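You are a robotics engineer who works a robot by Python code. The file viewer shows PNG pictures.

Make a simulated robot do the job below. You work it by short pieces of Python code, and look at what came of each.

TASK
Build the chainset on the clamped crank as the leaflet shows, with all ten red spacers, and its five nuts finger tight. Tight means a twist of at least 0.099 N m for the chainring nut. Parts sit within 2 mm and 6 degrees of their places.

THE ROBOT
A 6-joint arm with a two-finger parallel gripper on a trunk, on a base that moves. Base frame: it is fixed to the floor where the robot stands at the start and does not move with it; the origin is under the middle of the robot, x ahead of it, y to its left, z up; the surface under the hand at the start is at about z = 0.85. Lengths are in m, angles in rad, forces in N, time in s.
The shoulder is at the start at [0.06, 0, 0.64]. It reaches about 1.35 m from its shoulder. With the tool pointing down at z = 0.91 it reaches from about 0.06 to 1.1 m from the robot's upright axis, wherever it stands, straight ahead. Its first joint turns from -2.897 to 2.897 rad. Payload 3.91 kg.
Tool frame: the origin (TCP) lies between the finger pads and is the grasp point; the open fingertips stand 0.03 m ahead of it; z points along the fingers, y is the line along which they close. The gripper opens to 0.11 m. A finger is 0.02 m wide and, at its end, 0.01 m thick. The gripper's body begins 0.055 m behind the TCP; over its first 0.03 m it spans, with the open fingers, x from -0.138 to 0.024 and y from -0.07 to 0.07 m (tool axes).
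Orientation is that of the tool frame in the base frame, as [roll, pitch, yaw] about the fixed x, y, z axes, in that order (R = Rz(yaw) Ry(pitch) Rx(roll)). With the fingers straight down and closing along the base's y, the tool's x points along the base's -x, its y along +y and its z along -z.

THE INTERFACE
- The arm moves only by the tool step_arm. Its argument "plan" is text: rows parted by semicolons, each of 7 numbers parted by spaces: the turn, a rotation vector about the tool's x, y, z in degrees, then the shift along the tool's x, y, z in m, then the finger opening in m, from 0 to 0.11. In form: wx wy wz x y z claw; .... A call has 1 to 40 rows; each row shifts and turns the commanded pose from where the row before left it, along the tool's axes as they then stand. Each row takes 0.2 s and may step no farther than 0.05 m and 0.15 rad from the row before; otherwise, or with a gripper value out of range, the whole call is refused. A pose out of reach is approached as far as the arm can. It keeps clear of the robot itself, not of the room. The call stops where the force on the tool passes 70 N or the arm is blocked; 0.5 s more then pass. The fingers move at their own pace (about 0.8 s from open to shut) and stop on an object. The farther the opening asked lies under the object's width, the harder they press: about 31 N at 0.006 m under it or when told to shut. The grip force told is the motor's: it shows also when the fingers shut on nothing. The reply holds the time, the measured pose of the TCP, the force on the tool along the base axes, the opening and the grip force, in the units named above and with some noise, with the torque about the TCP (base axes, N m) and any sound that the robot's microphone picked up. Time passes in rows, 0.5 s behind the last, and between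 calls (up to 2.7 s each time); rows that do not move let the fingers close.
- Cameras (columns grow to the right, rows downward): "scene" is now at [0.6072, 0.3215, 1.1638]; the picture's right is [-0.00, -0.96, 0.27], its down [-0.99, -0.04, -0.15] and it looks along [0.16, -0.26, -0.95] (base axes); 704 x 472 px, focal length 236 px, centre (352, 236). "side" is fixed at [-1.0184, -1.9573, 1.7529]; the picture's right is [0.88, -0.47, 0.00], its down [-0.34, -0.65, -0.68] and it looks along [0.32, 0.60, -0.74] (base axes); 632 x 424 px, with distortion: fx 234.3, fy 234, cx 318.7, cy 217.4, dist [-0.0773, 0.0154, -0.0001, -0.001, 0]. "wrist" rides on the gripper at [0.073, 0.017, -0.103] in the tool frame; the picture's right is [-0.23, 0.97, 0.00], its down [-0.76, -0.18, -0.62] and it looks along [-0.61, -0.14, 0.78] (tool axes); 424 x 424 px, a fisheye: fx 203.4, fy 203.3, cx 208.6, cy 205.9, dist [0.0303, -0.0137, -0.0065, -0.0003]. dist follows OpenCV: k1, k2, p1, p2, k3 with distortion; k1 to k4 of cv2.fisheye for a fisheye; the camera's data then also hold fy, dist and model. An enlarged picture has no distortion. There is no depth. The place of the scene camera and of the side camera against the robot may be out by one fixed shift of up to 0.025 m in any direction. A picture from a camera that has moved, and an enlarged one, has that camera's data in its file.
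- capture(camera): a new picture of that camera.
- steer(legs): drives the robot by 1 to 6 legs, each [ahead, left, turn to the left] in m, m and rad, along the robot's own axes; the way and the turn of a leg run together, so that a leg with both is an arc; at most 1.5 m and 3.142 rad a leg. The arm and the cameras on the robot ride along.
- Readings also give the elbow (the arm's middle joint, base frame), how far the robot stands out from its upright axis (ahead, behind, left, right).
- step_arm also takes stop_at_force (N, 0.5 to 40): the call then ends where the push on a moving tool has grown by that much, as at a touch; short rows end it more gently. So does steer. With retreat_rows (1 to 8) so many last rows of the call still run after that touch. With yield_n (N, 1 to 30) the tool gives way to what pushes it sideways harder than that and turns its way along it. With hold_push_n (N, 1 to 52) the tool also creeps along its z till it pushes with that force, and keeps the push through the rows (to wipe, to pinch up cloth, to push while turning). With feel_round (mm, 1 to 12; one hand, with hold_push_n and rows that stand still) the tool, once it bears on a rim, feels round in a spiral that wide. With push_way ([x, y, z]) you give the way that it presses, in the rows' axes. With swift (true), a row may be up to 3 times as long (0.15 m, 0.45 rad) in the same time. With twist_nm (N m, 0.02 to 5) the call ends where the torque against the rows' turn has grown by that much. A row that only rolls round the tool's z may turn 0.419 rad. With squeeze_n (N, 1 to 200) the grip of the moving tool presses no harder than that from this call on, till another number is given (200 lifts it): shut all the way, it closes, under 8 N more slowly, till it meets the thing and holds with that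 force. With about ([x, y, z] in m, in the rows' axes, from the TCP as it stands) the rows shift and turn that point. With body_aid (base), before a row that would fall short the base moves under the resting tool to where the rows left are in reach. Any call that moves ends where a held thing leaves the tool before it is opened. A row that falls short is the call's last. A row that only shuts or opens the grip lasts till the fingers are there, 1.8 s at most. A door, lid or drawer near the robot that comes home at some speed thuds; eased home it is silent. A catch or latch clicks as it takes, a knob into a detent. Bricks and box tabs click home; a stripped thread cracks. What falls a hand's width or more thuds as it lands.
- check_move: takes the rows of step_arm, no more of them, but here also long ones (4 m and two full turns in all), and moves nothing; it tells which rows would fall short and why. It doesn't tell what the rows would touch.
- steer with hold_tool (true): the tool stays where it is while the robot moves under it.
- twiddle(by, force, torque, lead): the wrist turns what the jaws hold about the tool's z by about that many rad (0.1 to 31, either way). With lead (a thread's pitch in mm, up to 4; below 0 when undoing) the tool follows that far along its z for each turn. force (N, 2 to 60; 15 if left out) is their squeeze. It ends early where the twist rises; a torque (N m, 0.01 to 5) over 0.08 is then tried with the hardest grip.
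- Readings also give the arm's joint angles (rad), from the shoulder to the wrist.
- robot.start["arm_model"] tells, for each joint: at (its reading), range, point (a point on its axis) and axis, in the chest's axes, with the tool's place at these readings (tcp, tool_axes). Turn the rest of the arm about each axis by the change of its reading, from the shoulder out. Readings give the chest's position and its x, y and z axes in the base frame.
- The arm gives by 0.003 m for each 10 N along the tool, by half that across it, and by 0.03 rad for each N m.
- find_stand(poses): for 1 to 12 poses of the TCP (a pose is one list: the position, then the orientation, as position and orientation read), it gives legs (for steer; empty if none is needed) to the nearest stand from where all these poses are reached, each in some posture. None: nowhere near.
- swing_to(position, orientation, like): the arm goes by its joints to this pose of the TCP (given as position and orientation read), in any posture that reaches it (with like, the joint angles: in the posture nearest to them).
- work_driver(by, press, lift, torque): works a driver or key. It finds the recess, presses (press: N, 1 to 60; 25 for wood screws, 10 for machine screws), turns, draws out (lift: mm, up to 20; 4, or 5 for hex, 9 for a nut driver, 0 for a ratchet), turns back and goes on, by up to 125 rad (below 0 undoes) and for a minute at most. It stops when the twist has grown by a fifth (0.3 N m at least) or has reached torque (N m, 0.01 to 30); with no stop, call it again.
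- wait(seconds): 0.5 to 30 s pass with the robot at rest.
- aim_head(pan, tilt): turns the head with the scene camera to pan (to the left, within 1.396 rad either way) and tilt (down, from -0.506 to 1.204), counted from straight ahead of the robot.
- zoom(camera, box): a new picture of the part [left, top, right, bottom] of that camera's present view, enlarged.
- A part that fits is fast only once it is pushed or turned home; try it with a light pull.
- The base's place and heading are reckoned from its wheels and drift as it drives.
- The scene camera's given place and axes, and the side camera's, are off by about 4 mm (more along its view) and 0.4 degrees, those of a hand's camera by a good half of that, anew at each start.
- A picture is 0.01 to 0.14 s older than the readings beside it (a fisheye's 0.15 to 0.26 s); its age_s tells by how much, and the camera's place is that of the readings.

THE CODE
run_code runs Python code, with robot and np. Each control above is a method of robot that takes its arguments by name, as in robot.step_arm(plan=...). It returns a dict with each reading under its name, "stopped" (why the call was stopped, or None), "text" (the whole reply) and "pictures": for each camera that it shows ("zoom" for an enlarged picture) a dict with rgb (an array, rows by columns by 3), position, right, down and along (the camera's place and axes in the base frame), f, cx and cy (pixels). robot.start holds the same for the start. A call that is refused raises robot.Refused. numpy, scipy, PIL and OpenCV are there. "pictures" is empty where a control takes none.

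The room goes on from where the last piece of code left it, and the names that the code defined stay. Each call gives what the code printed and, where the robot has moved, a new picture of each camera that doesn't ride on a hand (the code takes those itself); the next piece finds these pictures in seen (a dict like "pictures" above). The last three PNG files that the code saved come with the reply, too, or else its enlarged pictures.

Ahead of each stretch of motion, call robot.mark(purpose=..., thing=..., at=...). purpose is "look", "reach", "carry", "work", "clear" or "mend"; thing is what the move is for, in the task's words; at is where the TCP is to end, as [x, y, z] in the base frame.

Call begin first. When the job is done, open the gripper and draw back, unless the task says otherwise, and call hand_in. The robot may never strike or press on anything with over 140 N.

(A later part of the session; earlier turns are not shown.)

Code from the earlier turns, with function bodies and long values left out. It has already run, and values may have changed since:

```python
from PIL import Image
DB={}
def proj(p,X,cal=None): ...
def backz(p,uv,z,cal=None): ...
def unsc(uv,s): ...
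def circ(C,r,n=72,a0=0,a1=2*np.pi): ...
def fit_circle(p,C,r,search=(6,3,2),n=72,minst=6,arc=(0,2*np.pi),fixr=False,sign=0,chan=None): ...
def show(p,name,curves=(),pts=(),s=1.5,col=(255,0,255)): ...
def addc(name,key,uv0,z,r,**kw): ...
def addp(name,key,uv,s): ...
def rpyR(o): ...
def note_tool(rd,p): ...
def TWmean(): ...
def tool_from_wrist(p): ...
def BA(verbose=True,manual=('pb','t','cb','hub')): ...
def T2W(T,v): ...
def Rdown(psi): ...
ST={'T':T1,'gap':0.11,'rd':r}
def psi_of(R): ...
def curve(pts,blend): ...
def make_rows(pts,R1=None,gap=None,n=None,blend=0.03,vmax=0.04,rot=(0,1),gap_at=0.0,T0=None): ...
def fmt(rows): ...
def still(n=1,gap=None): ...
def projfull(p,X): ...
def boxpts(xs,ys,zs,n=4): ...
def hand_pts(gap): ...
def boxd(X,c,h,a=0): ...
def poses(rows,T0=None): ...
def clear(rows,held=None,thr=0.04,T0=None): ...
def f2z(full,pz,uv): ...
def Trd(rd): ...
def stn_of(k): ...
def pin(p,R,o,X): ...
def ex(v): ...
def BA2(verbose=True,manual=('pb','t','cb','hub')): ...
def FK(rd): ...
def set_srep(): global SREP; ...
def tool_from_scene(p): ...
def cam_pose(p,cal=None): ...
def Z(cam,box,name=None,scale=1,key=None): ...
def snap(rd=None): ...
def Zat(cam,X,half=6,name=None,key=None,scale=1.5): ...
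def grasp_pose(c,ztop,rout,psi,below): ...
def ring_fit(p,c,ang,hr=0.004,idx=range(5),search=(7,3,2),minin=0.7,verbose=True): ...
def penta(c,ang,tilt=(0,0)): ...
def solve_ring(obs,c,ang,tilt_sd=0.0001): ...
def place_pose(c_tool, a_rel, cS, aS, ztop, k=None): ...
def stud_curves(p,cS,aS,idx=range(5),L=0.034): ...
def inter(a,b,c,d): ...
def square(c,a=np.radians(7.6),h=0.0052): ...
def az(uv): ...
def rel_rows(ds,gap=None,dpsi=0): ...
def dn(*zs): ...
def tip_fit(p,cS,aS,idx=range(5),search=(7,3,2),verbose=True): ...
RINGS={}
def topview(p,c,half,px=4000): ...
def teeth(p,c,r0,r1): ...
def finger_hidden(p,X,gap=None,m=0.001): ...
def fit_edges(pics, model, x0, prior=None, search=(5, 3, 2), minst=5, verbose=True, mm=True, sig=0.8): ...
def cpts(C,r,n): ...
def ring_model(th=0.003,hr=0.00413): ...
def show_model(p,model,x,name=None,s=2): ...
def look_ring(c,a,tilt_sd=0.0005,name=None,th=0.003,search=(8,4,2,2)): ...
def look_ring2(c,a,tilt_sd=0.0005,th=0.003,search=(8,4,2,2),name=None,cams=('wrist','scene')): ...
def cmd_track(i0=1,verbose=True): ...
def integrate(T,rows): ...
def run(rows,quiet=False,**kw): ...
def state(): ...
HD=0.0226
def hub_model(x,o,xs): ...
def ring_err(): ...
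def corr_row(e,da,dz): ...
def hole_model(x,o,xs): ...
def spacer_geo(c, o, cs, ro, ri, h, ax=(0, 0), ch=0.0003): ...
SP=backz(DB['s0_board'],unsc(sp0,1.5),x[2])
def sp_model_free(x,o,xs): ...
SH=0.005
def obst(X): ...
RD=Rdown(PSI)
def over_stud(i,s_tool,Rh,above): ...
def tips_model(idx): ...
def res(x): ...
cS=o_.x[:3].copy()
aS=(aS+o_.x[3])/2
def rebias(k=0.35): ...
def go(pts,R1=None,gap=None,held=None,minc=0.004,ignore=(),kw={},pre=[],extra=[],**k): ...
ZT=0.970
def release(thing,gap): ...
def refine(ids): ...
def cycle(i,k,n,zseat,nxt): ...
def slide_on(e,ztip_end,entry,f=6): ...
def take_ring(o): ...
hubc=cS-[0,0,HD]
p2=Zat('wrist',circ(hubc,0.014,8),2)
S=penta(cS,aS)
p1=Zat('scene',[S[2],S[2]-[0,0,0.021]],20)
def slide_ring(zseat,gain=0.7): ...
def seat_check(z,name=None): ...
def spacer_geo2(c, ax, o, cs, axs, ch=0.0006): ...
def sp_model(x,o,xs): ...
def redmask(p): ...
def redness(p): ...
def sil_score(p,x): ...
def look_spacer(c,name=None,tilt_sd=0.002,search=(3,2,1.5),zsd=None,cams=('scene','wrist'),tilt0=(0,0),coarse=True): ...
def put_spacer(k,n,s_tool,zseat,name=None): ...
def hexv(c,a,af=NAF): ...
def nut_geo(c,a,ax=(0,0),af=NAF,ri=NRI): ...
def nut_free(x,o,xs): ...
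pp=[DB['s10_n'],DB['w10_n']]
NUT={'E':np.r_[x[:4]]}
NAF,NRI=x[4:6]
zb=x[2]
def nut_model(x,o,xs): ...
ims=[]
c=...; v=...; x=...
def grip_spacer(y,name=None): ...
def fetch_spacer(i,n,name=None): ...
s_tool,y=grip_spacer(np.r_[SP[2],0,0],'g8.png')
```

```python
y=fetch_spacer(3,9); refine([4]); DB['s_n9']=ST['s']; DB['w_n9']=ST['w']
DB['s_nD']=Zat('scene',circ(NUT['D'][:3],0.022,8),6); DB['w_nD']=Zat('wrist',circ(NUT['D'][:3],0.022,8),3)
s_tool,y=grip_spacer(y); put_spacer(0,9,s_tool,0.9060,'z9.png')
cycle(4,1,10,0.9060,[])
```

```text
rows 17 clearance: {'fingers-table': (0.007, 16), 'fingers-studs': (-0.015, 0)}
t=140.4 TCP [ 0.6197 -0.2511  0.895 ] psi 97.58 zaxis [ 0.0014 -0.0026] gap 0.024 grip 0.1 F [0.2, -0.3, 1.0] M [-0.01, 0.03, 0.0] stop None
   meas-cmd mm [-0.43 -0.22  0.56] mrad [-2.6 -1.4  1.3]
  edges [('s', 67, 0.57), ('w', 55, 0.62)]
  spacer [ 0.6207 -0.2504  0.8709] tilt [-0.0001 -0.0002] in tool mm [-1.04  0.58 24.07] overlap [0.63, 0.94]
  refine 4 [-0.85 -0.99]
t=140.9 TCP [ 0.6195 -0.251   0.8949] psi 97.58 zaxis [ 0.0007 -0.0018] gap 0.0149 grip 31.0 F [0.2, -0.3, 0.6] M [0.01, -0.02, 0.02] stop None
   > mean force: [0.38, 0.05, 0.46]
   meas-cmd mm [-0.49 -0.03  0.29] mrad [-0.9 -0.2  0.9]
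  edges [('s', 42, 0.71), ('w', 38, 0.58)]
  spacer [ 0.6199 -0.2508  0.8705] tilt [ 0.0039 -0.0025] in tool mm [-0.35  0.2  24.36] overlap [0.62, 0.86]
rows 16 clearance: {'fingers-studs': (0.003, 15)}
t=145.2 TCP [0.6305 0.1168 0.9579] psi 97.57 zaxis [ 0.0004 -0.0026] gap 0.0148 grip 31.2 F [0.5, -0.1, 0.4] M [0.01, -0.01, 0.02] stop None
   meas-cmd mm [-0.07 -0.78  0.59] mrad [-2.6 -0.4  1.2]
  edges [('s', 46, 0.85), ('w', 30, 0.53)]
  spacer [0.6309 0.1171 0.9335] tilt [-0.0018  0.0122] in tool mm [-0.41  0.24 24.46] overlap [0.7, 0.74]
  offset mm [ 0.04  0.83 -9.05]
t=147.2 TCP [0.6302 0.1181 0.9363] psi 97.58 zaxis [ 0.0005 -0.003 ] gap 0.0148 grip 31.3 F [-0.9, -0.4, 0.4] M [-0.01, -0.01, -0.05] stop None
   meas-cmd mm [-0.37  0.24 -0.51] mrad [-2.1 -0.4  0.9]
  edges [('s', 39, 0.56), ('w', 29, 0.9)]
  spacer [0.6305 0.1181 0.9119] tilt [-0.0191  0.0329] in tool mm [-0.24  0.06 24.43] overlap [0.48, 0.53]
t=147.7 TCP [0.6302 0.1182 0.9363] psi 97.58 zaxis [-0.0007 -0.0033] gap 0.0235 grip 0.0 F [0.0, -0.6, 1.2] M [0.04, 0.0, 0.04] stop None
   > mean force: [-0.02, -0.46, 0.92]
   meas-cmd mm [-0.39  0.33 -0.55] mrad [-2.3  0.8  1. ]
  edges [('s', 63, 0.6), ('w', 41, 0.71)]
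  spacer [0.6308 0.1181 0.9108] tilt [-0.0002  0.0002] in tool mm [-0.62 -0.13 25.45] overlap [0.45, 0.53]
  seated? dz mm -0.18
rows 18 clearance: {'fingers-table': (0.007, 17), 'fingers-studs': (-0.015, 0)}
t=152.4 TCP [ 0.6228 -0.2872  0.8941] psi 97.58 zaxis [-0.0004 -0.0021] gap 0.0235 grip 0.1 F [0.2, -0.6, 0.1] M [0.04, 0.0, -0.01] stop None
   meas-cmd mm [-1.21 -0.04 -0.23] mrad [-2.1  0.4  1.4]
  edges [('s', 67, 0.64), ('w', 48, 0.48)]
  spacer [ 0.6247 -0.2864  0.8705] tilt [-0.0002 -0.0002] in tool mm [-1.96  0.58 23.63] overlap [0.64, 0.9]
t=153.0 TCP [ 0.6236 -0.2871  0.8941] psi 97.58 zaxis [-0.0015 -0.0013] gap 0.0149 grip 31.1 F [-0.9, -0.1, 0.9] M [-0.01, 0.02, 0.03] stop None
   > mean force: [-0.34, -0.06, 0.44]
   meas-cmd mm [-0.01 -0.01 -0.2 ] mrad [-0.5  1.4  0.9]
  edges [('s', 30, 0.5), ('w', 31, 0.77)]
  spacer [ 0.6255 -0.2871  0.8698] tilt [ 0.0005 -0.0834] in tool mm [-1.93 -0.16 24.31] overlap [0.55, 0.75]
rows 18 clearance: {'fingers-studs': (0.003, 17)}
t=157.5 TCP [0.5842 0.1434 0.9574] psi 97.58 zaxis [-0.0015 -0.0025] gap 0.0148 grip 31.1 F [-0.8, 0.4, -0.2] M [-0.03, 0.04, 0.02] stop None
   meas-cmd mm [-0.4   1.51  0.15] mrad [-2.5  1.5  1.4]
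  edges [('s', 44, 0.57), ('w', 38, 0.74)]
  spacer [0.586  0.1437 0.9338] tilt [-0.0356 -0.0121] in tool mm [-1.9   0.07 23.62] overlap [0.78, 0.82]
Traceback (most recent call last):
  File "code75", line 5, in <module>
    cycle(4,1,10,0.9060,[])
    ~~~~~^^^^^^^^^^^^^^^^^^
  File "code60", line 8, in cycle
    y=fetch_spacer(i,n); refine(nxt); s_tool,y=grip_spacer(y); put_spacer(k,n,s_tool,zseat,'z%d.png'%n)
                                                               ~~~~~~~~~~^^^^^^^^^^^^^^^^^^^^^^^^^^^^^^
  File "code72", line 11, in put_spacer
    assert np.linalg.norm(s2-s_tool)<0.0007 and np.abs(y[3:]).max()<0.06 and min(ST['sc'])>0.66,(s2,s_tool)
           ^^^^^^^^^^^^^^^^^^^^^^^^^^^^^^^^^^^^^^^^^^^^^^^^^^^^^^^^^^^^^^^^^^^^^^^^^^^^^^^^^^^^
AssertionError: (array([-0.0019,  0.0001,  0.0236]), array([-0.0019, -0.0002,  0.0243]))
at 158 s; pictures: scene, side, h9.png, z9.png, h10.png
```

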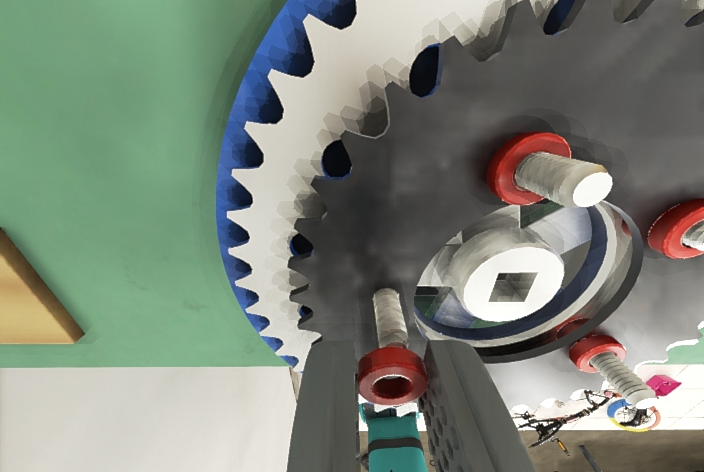

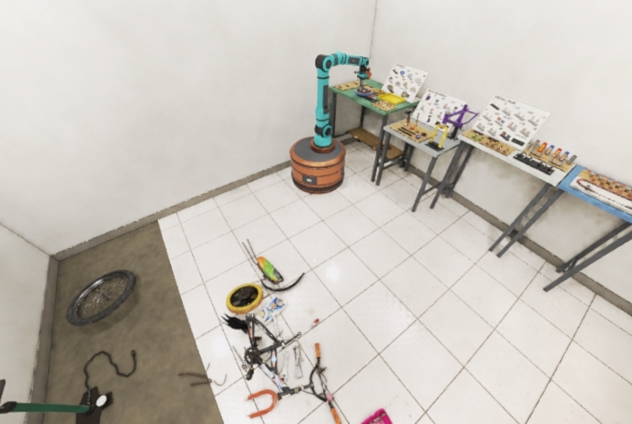

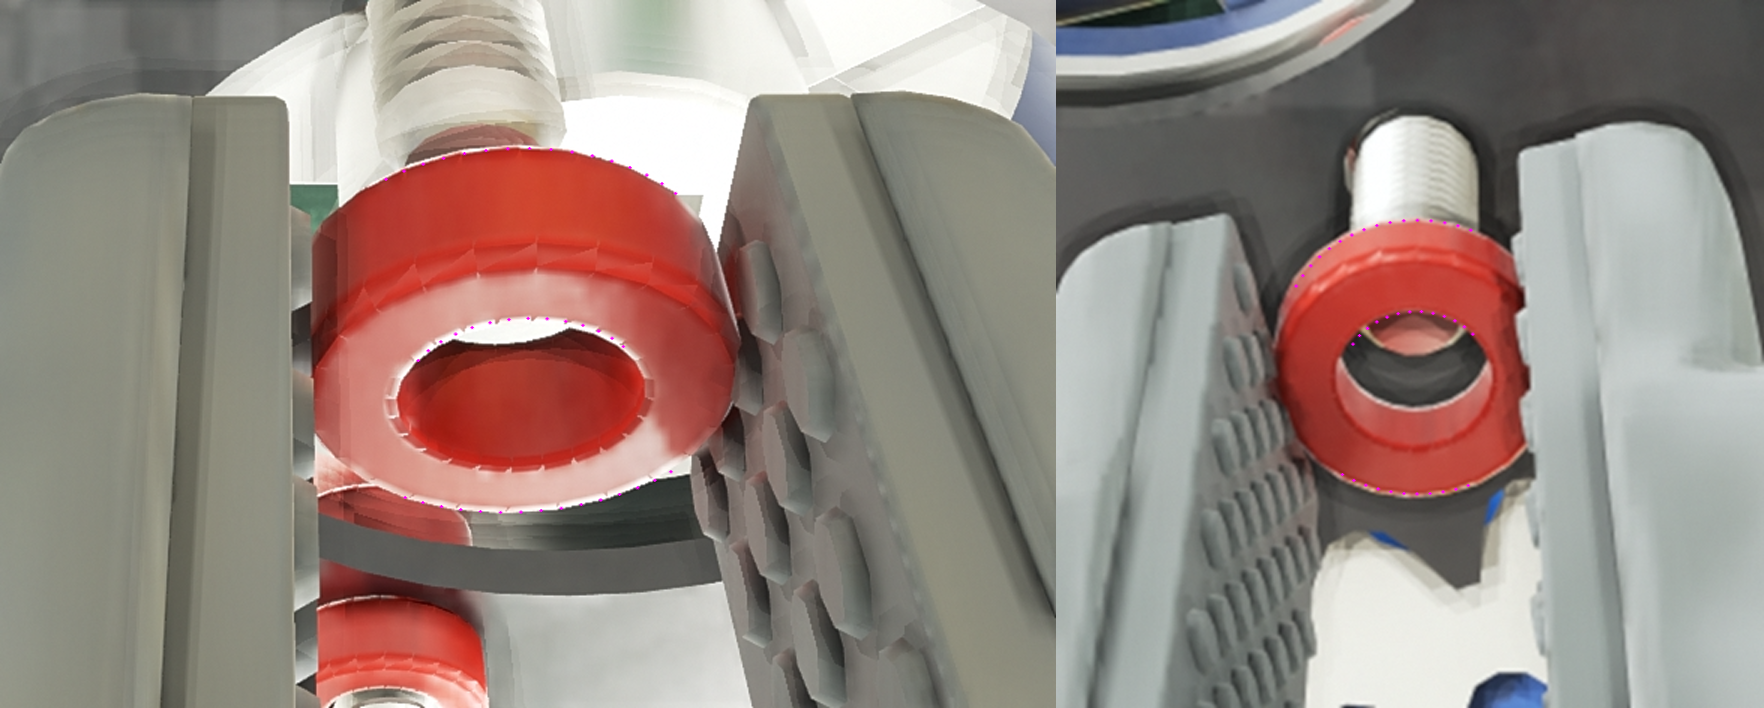

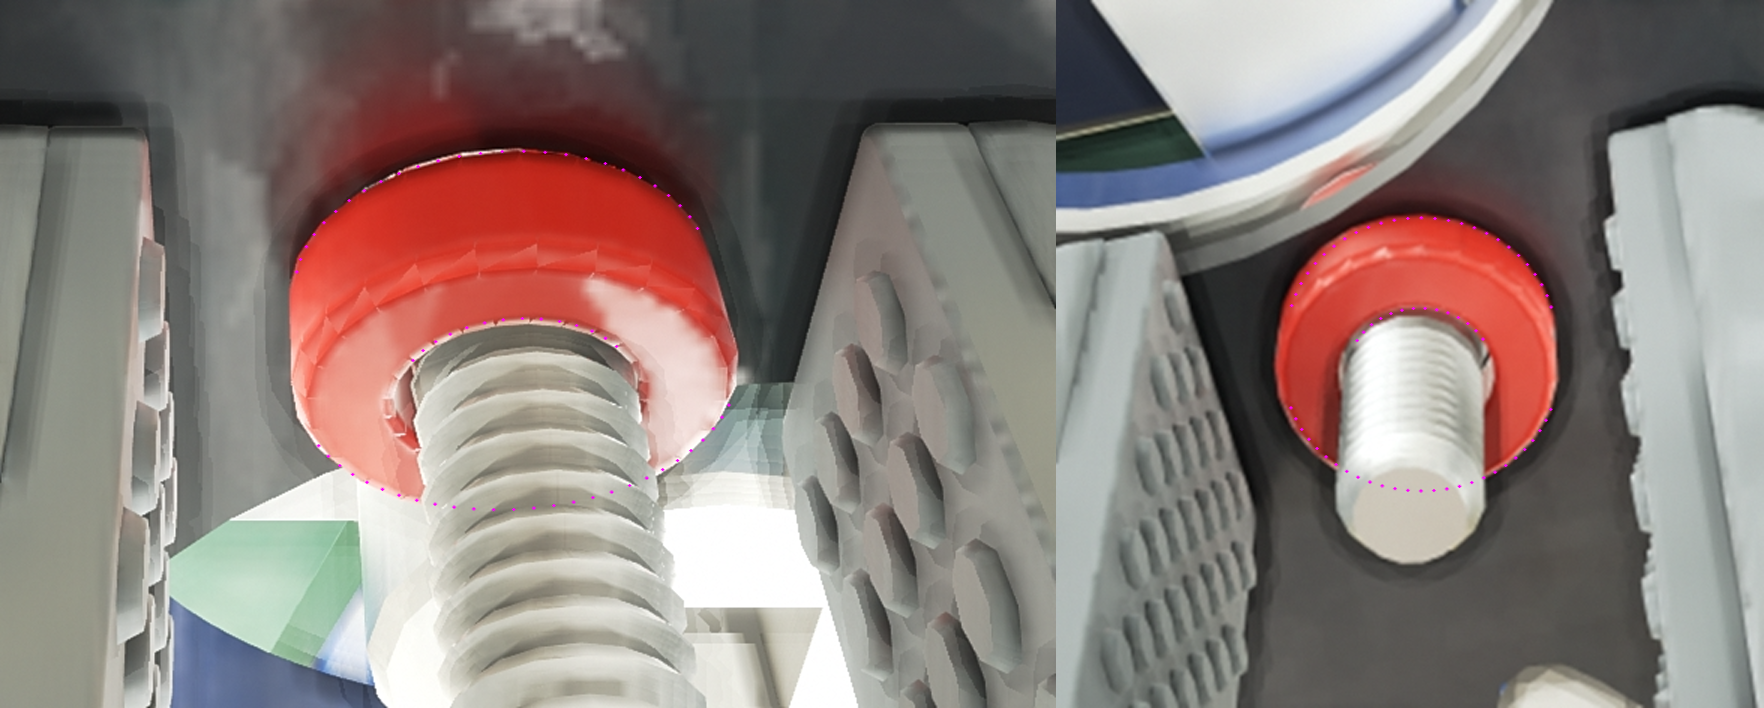

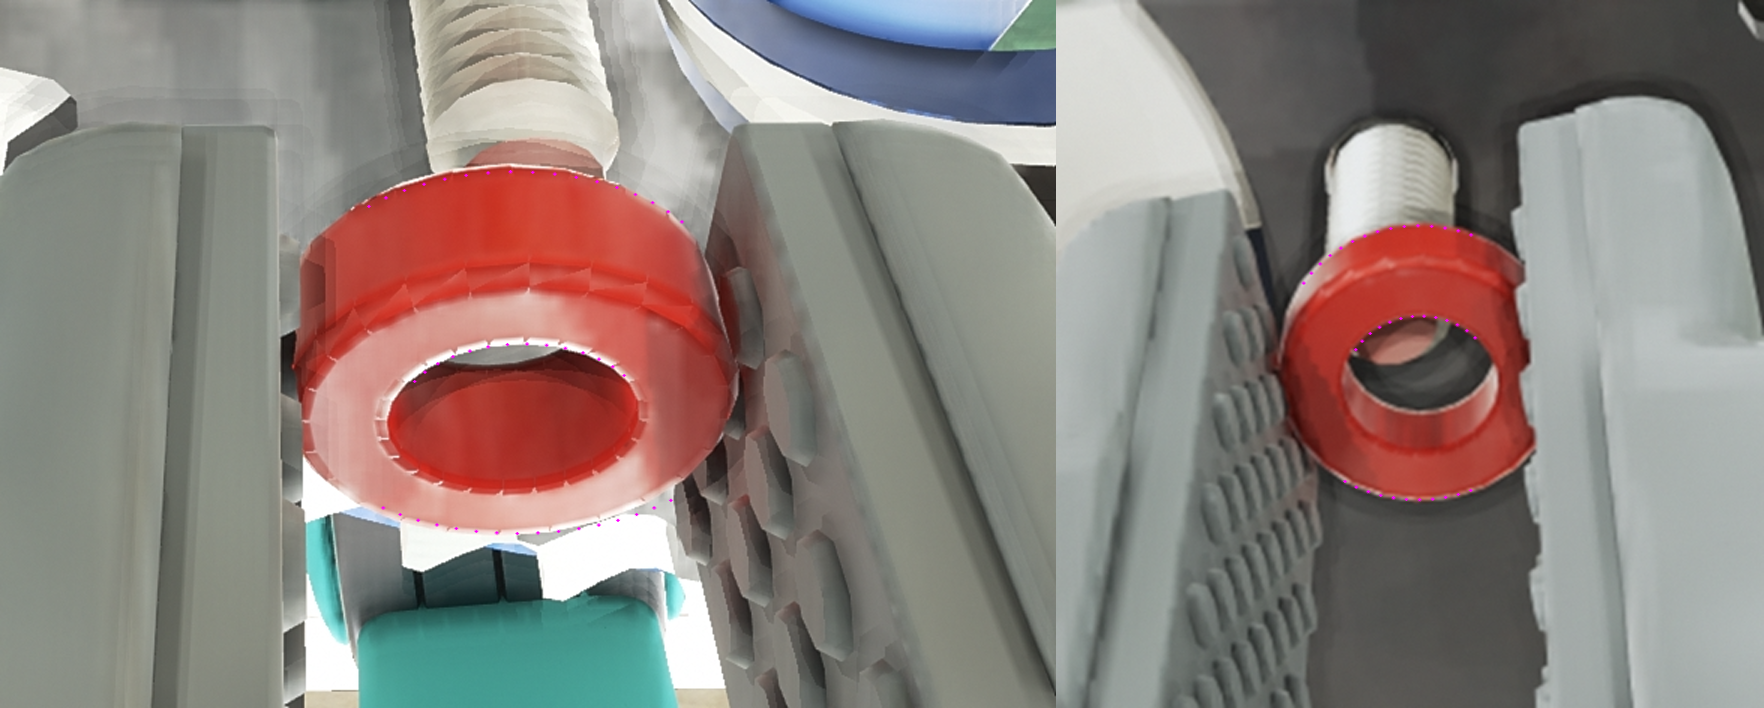

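```python
R,t=ST['T']; s_tool=np.array([-0.0019,0.00012,0.0236]); e=penta(cS,aS)[1]-(t+R@s_tool); print(e*1000)
rd=slide_on(e*[1,1.1,1],0.9060+0.0012,-e[2]-SH); assert not rd['stopped']
R,t=ST['T']; y=look_spacer(t+R@s_tool,None,tilt_sd=0.02,coarse=False); assert y[2]-SH-0.906<0.004 and min(ST['sc'])>0.3
release('red spacer 10',0.024)
y=look_spacer(np.r_[penta(cS,aS)[1][:2],0.911],'z1.png',coarse=False)
```

```text
[ 0.4893 -1.7003 -9.3498]
t=159.5 TCP [0.5853 0.141  0.9367] psi 97.58 zaxis [-0.0017 -0.002 ] gap 0.0148 grip 31.0 F [-0.4, -0.1, 0.5] M [-0.01, -0.01, 0.03] stop None
   meas-cmd mm [ 0.45 -0.31 -0.4 ] mrad [-1.1  1.1  0.8]
  edges [('s', 40, 0.42), ('w', 26, 0.77)]
  spacer [0.587  0.1414 0.913 ] tilt [-0.0123  0.0179] in tool mm [-1.81  0.13 23.71] overlap [0.55, 0.57]
t=160.1 TCP [0.5852 0.1415 0.9364] psi 97.58 zaxis [-0.0024 -0.0031] gap 0.0238 grip 0.2 F [-1.3, -0.7, -0.1] M [0.0, 0.01, -0.02] stop None
   > mean force: [0.02, 0.02, 0.09]
   meas-cmd mm [ 0.34  0.17 -0.76] mrad [-2.2  1.9  0.8]
  edges [('s', 64, 0.69), ('w', 42, 0.71)]
  spacer [0.5871 0.1419 0.9109] tilt [-0.0002  0.0001] in tool mm [-2.05  0.2  25.49] overlap [0.43, 0.58]
at 160 s; pictures: scene, side, z1.png
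```

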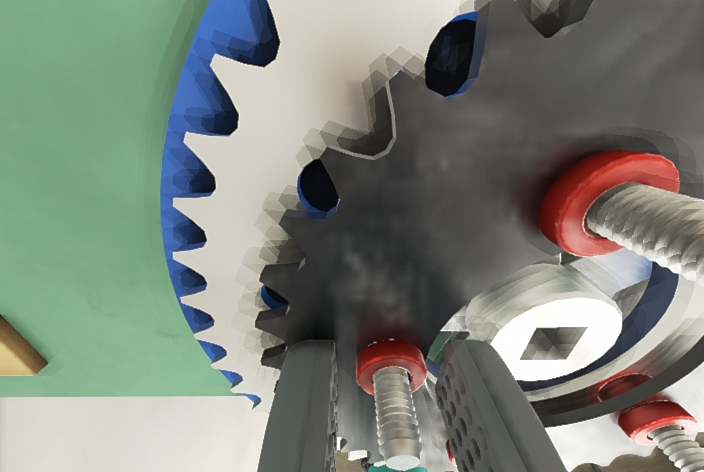

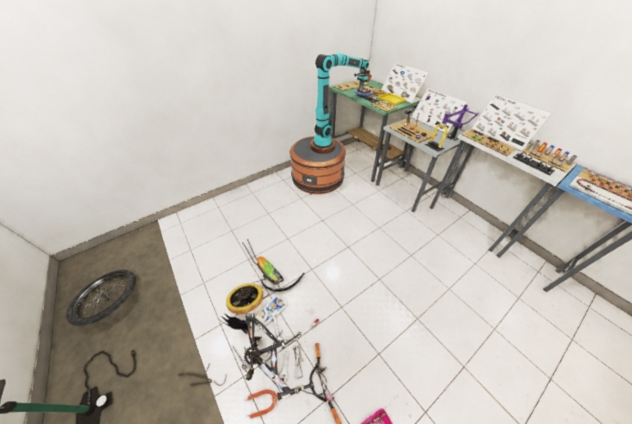

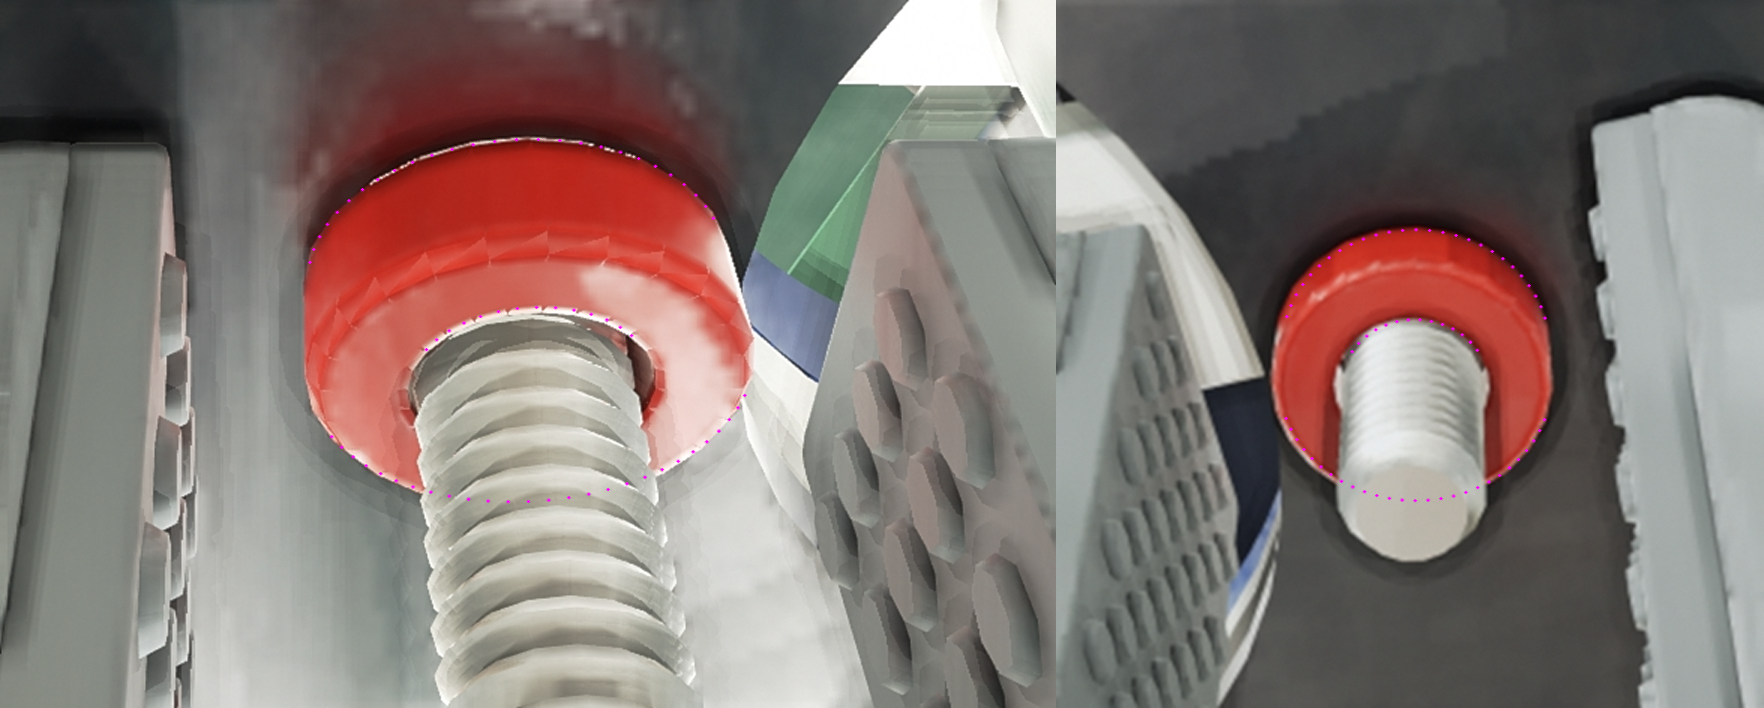

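```python
rebias(0.4)
Rg=RINGS['gold']; psi=np.radians(25.4); rout=0.0632
g=grasp_pose(Rg['c']+[0,0.0005,0],0.8742,rout,psi,0.0054); t=ST['C'][1]; print(g)
robot.mark(purpose='reach',thing='gold chainring',at=[float(v) for v in g])
rd=go([[t[0],t[1],0.977],[g[0],g[1],0.968],g],Rdown(psi),gap=0.042,gap_at=0.25,blend=[0.018,0.03],rot=(0.1,0.75),extra=still(1,0.042))
o=look_ring2(Rg['c'],Rg['a'],name='z1.png')
```

```text
[0.7448 0.0791 0.8988]
rows 20 clearance: {'fingers-studs': (-0.016, 0)}
t=164.5 TCP [0.7447 0.0787 0.8992] psi 25.42 zaxis [ 0.0047 -0.0002] gap 0.0418 grip 0.2 F [-0.1, 1.2, 0.5] M [0.0, -0.01, -0.01] stop None
   meas-cmd mm [-0.08 -0.49  0.39] mrad [-0.3 -4.7  0.3]
  edges [('w', 201, 0.93)]
wrist ring [0.7886 0.0997 0.8742] ang 25.43 tilt [-0.      0.0001] in tool [0.0002 0.0485 0.0252] rel 0.01
  edges [('s', 119, 0.88)]
scene ring [0.7884 0.0996 0.8742] ang 25.48 tilt [-0.0002  0.    ] in tool [0.0002 0.0483 0.0252] rel 0.07
at 164 s; pictures: scene, side, z1.png
```

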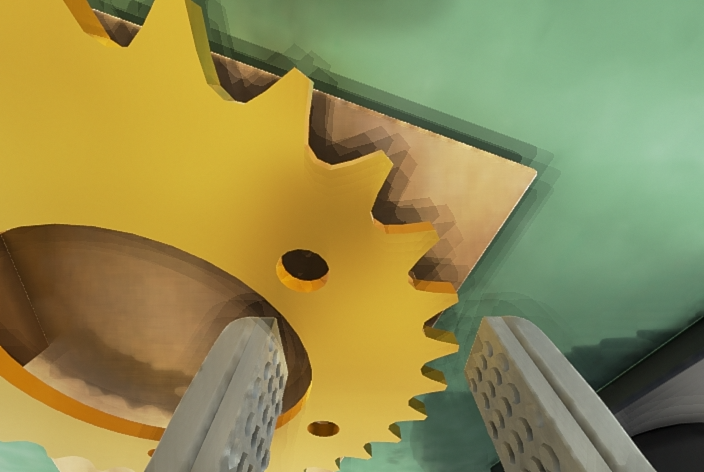

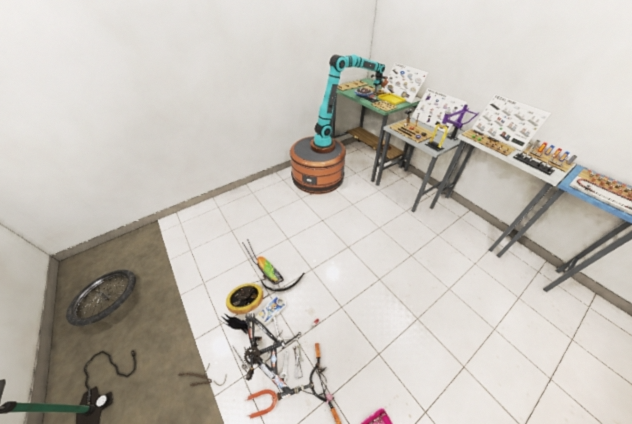

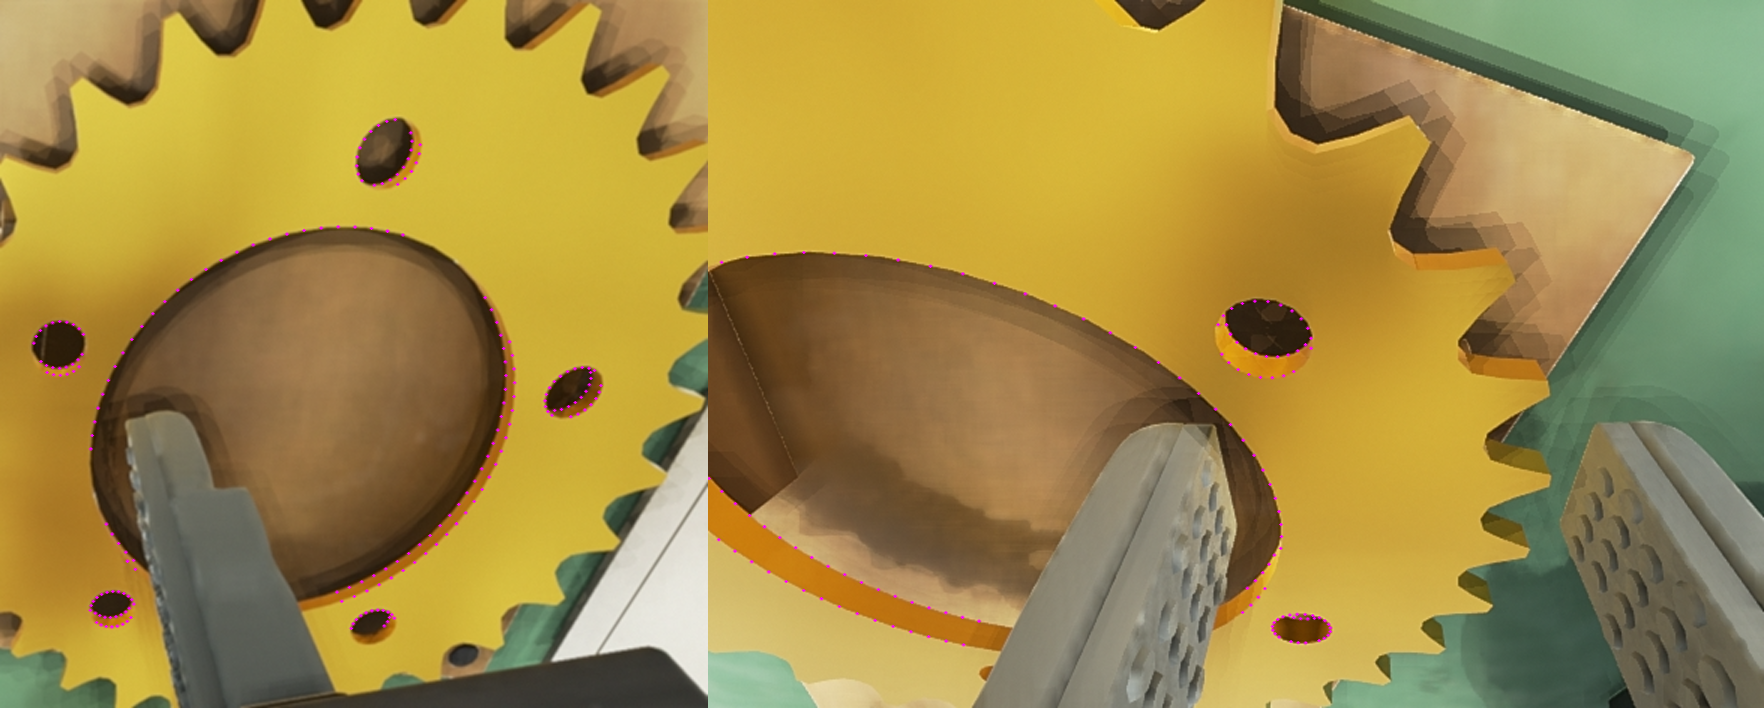

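```python
rd=run(still(1,0.0)); assert 0.027<rd['finger_gap']<0.033
o=look_ring2(o['scene'][:3],o['scene'][3],search=(5,3,2))
c_tool,a_rel=take_ring(o); t=ST['C'][1]
h,Rh=place_pose(c_tool,a_rel,cS,aS,cS[2]+0.004+0.003); print(h,np.degrees(psi_of(Rh)))
held=np.vstack([circ(c_tool+[0,0,0.003],rr,24) for rr in (0.04,0.05,0.064)])
robot.mark(purpose='carry',thing='gold chainring onto the studs',at=[float(h[0]),float(h[1]),0.939])
rd=go([[t[0],t[1],0.975],[h[0],h[1],0.975],h],Rh,held=held,blend=[0.03,0.015],vmax=0.03,rot=(0.2,0.8),extra=still(1))
R,t=ST['T']; o=look_ring2(t+R@c_tool,a_rel+psi_of(R),name='z1.png',search=(4,2,2),tilt_sd=0.02)
hubc=cS-[0,0,HD]; p2=Zat('wrist',circ(hubc,0.014,8),2); S=penta(cS,aS); p1=Zat('scene',[S[1],S[1]-[0,0,0.014]],20)
Image.fromarray(np.hstack([show(p2,None,[proj(p2,square(hubc,h=0.0062))],s=1.67)[:708],show(p1,None,stud_curves(p1,cS,aS,[1],L=0.0136),s=1.5)])).save('z2.png')
e,da,c=ring_err()
```

```text
t=165.0 TCP [0.7446 0.0787 0.8991] psi 25.43 zaxis [ 0.0042 -0.0004] gap 0.0308 grip 31.6 F [-0.2, 0.9, -0.2] M [-0.01, 0.04, -0.01] stop None
   > mean force: [-0.25, -0.18, 0.17]
   meas-cmd mm [-0.17 -0.33  0.15] mrad [-0.4 -2.6  0.4]
  edges [('w', 180, 0.93)]
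wrist ring [0.7881 0.0993 0.8751] ang 25.40 tilt [-0.0001  0.0002] in tool [-0.      0.0481  0.0242] rel -0.03
  edges [('s', 104, 0.86)]
scene ring [0.7879 0.0991 0.8744] ang 25.51 tilt [-0.0003  0.    ] in tool [-0.      0.0478  0.0248] rel 0.08
[0.5488 0.0788 0.9563] 25.421811947949042
rows 14 clearance: {'fingers-studs': (0.002, 13), 'held-studs': (0.004, 13), 'held-tray': (0.004, 0)}
Traceback (most recent call last):
  File "code78", line 8, in <module>
    rd=go([[t[0],t[1],0.975],[h[0],h[1],0.975],h],Rh,held=held,blend=[0.03,0.015],vmax=0.03,rot=(0.2,0.8),extra=still(1))
  File "code58", line 10, in go
    assert not bad,bad
           ^^^^^^^
AssertionError: [(('held', 'tray'), (np.float64(0.0035219840071345487), 0))]
at 165 s; pictures: scene, side, 540_zoom.png, 541_zoom.png
```

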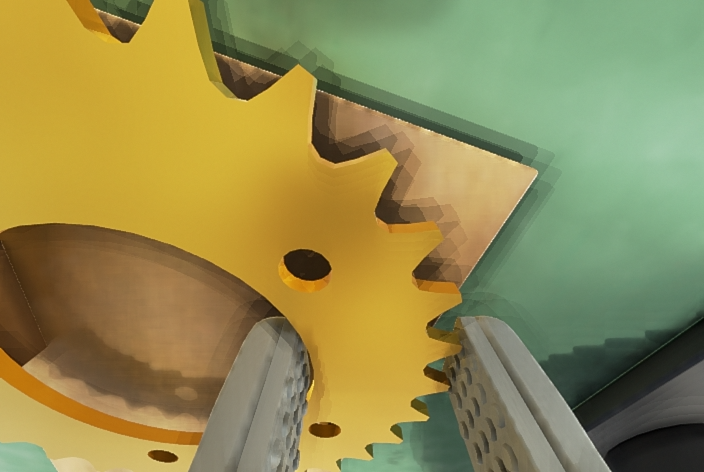

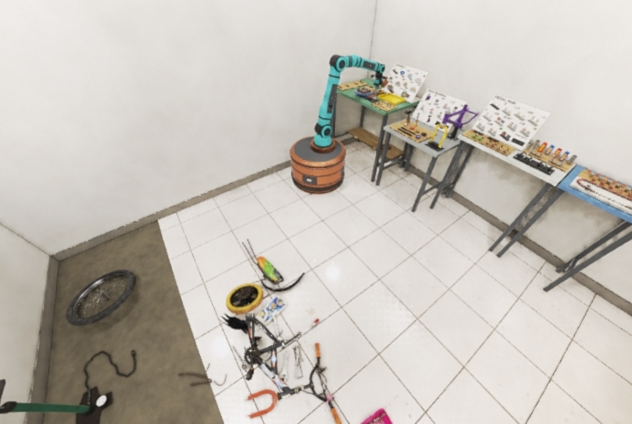

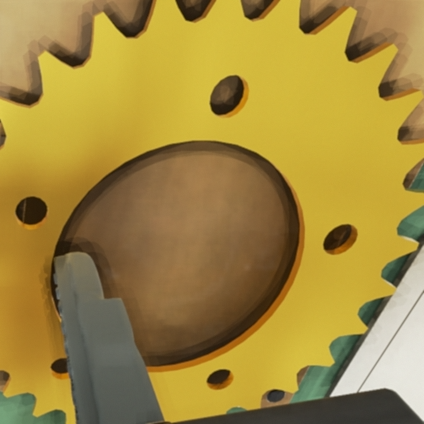

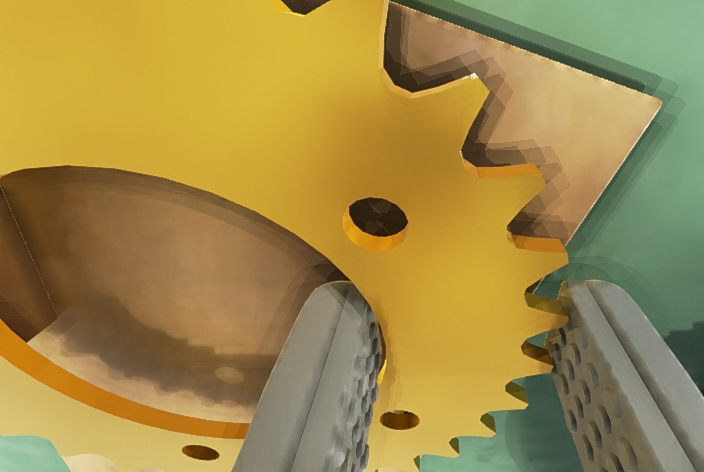

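```python
rd=go([[t[0],t[1],0.975],[h[0],h[1],0.975],h],Rh,held=held,blend=[0.03,0.015],vmax=0.03,rot=(0.2,0.8),extra=still(1),minc=0.003)
R,t=ST['T']; o=look_ring2(t+R@c_tool,a_rel+psi_of(R),name='z1.png',search=(4,2,2),tilt_sd=0.02)
hubc=cS-[0,0,HD]; p2=Zat('wrist',circ(hubc,0.014,8),2); S=penta(cS,aS); p1=Zat('scene',[S[1],S[1]-[0,0,0.014]],20)
Image.fromarray(np.hstack([show(p2,None,[proj(p2,square(hubc,h=0.0062))],s=1.67)[:708],show(p1,None,stud_curves(p1,cS,aS,[1],L=0.0136),s=1.5)])).save('z2.png')
e,da,c=ring_err()
```

```text
rows 14 clearance: {'fingers-studs': (0.002, 13), 'held-studs': (0.004, 13), 'held-tray': (0.004, 0)}
t=168.4 TCP [0.5491 0.079  0.9563] psi 25.42 zaxis [ 0.0027 -0.0009] gap 0.0307 grip 31.6 F [-0.2, 0.7, -1.0] M [-0.01, 0.03, -0.02] stop None
   meas-cmd mm [ 0.31  0.1  -0.01] mrad [-0.9 -2.7 -0.1]
  edges [('w', 180, 0.95)]
wrist ring [0.5925 0.0996 0.9324] ang 25.40 tilt [-0.0023  0.0051] in tool [0.0001 0.048  0.024 ] rel -0.01
  edges [('s', 103, 0.84)]
scene ring [0.5924 0.0994 0.9315] ang 25.41 tilt [-0.0027  0.0004] in tool [-0.      0.0478  0.0249] rel -0.01
err mm [-0.38 -0.08] ang 0.00 ring top z 0.9316
at 168 s; pictures: scene, side, z1.png, z2.png
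```

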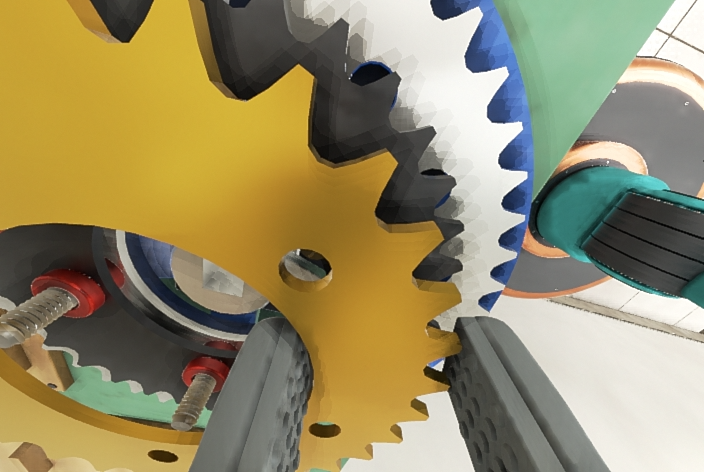

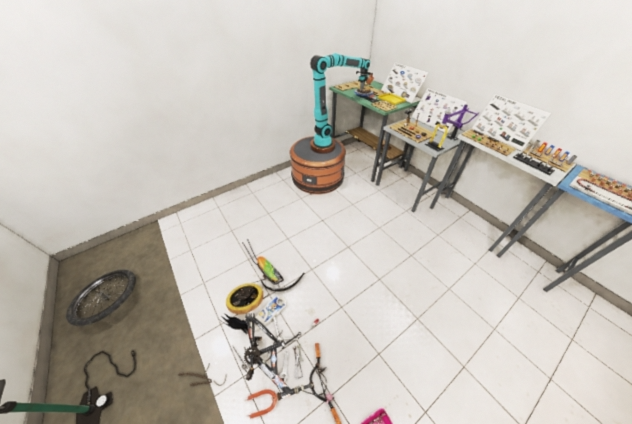

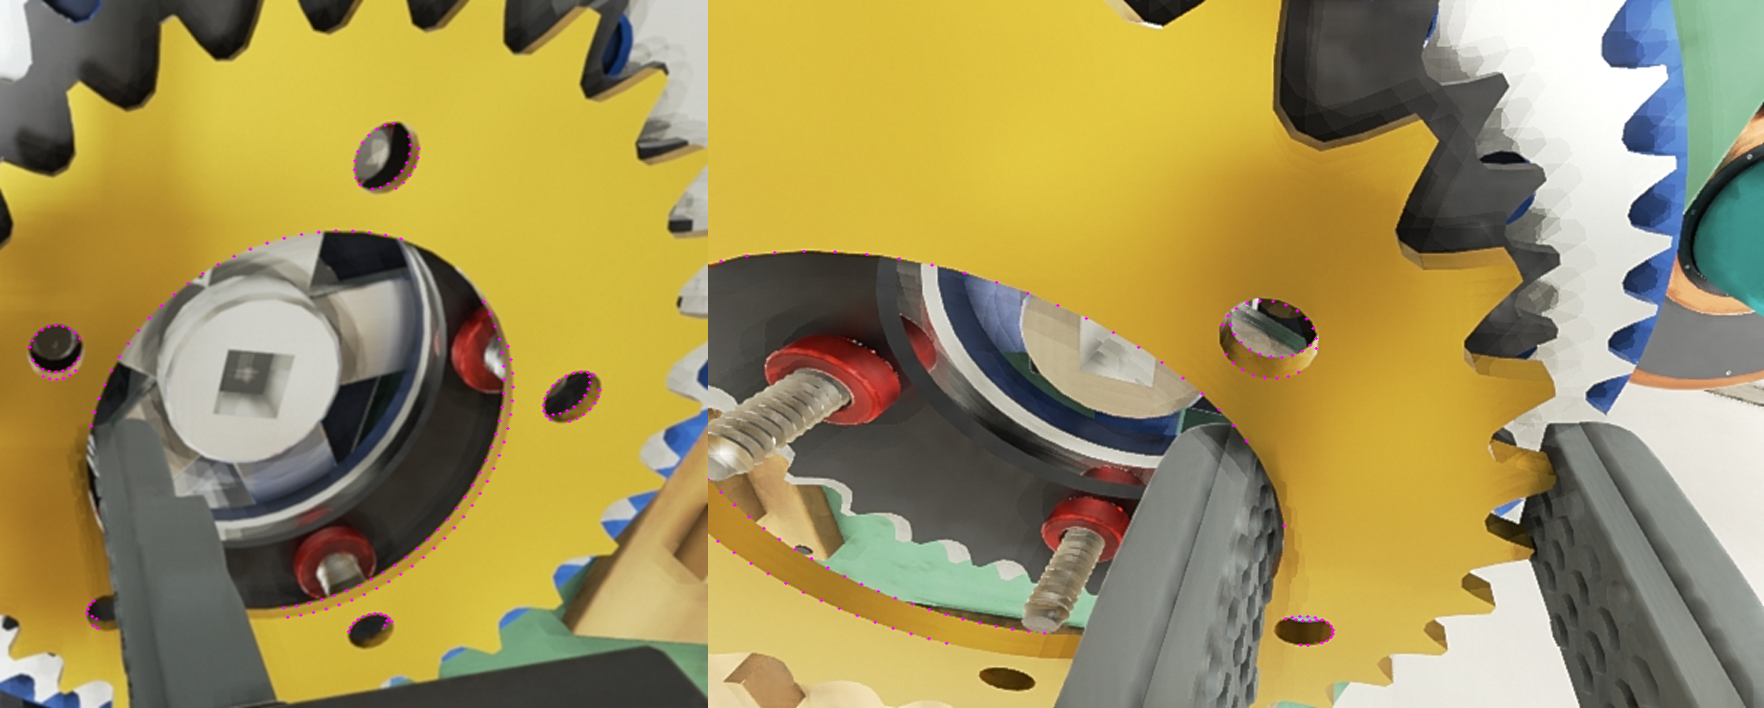

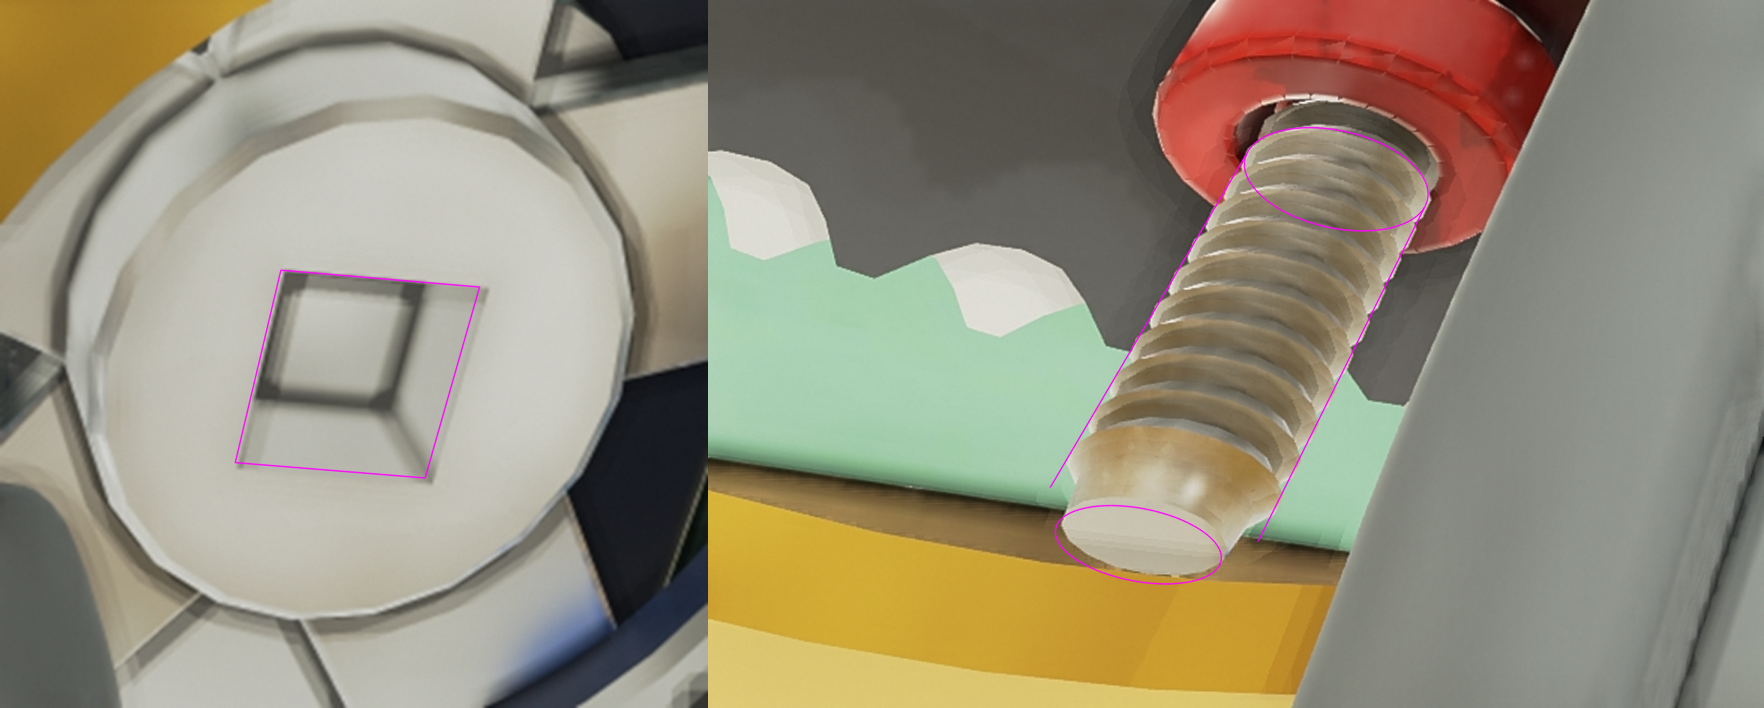

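```python
rd,(e,da,c)=slide_ring(0.9109,gain=0.4)
assert c[2]-0.003-0.9109<0.003
release('gold chainring',0.037)
seat_check(0.9139,'z1.png')
```

```text
err mm [-0.38 -0.08] ang 0.00 ring top z 0.9316
t=170.2 TCP [0.5481 0.0783 0.9395] psi 25.42 zaxis [ 0.0029 -0.0008] gap 0.0308 grip 30.6 F [0.1, -0.9, -0.9] M [0.0, 0.05, 0.0] stop None
   meas-cmd mm [-0.62 -0.6   0.27] mrad [-0.5 -1.9 -0.1]
err mm [0.61 0.61] ang 0.00 ring top z 0.9148
t=170.7 TCP [0.5477 0.0789 0.9394] psi 25.42 zaxis [ 0.0019 -0.0012] gap 0.0369 grip 0.1 F [0.2, 0.4, -0.6] M [0.0, 0.01, -0.02] stop None
   > mean force: [0.46, 0.16, 0.22]
   meas-cmd mm [-1.04 -0.01  0.17] mrad [-0.8 -1.  -0.1]
  edges [('w', 78, 0.65), ('s', 41, 0.68)]
seat [ 0.5918  0.0989  0.9136 -0.0088 -0.0095] dz mm -0.26
at 171 s; pictures: scene, side, z1.png
```

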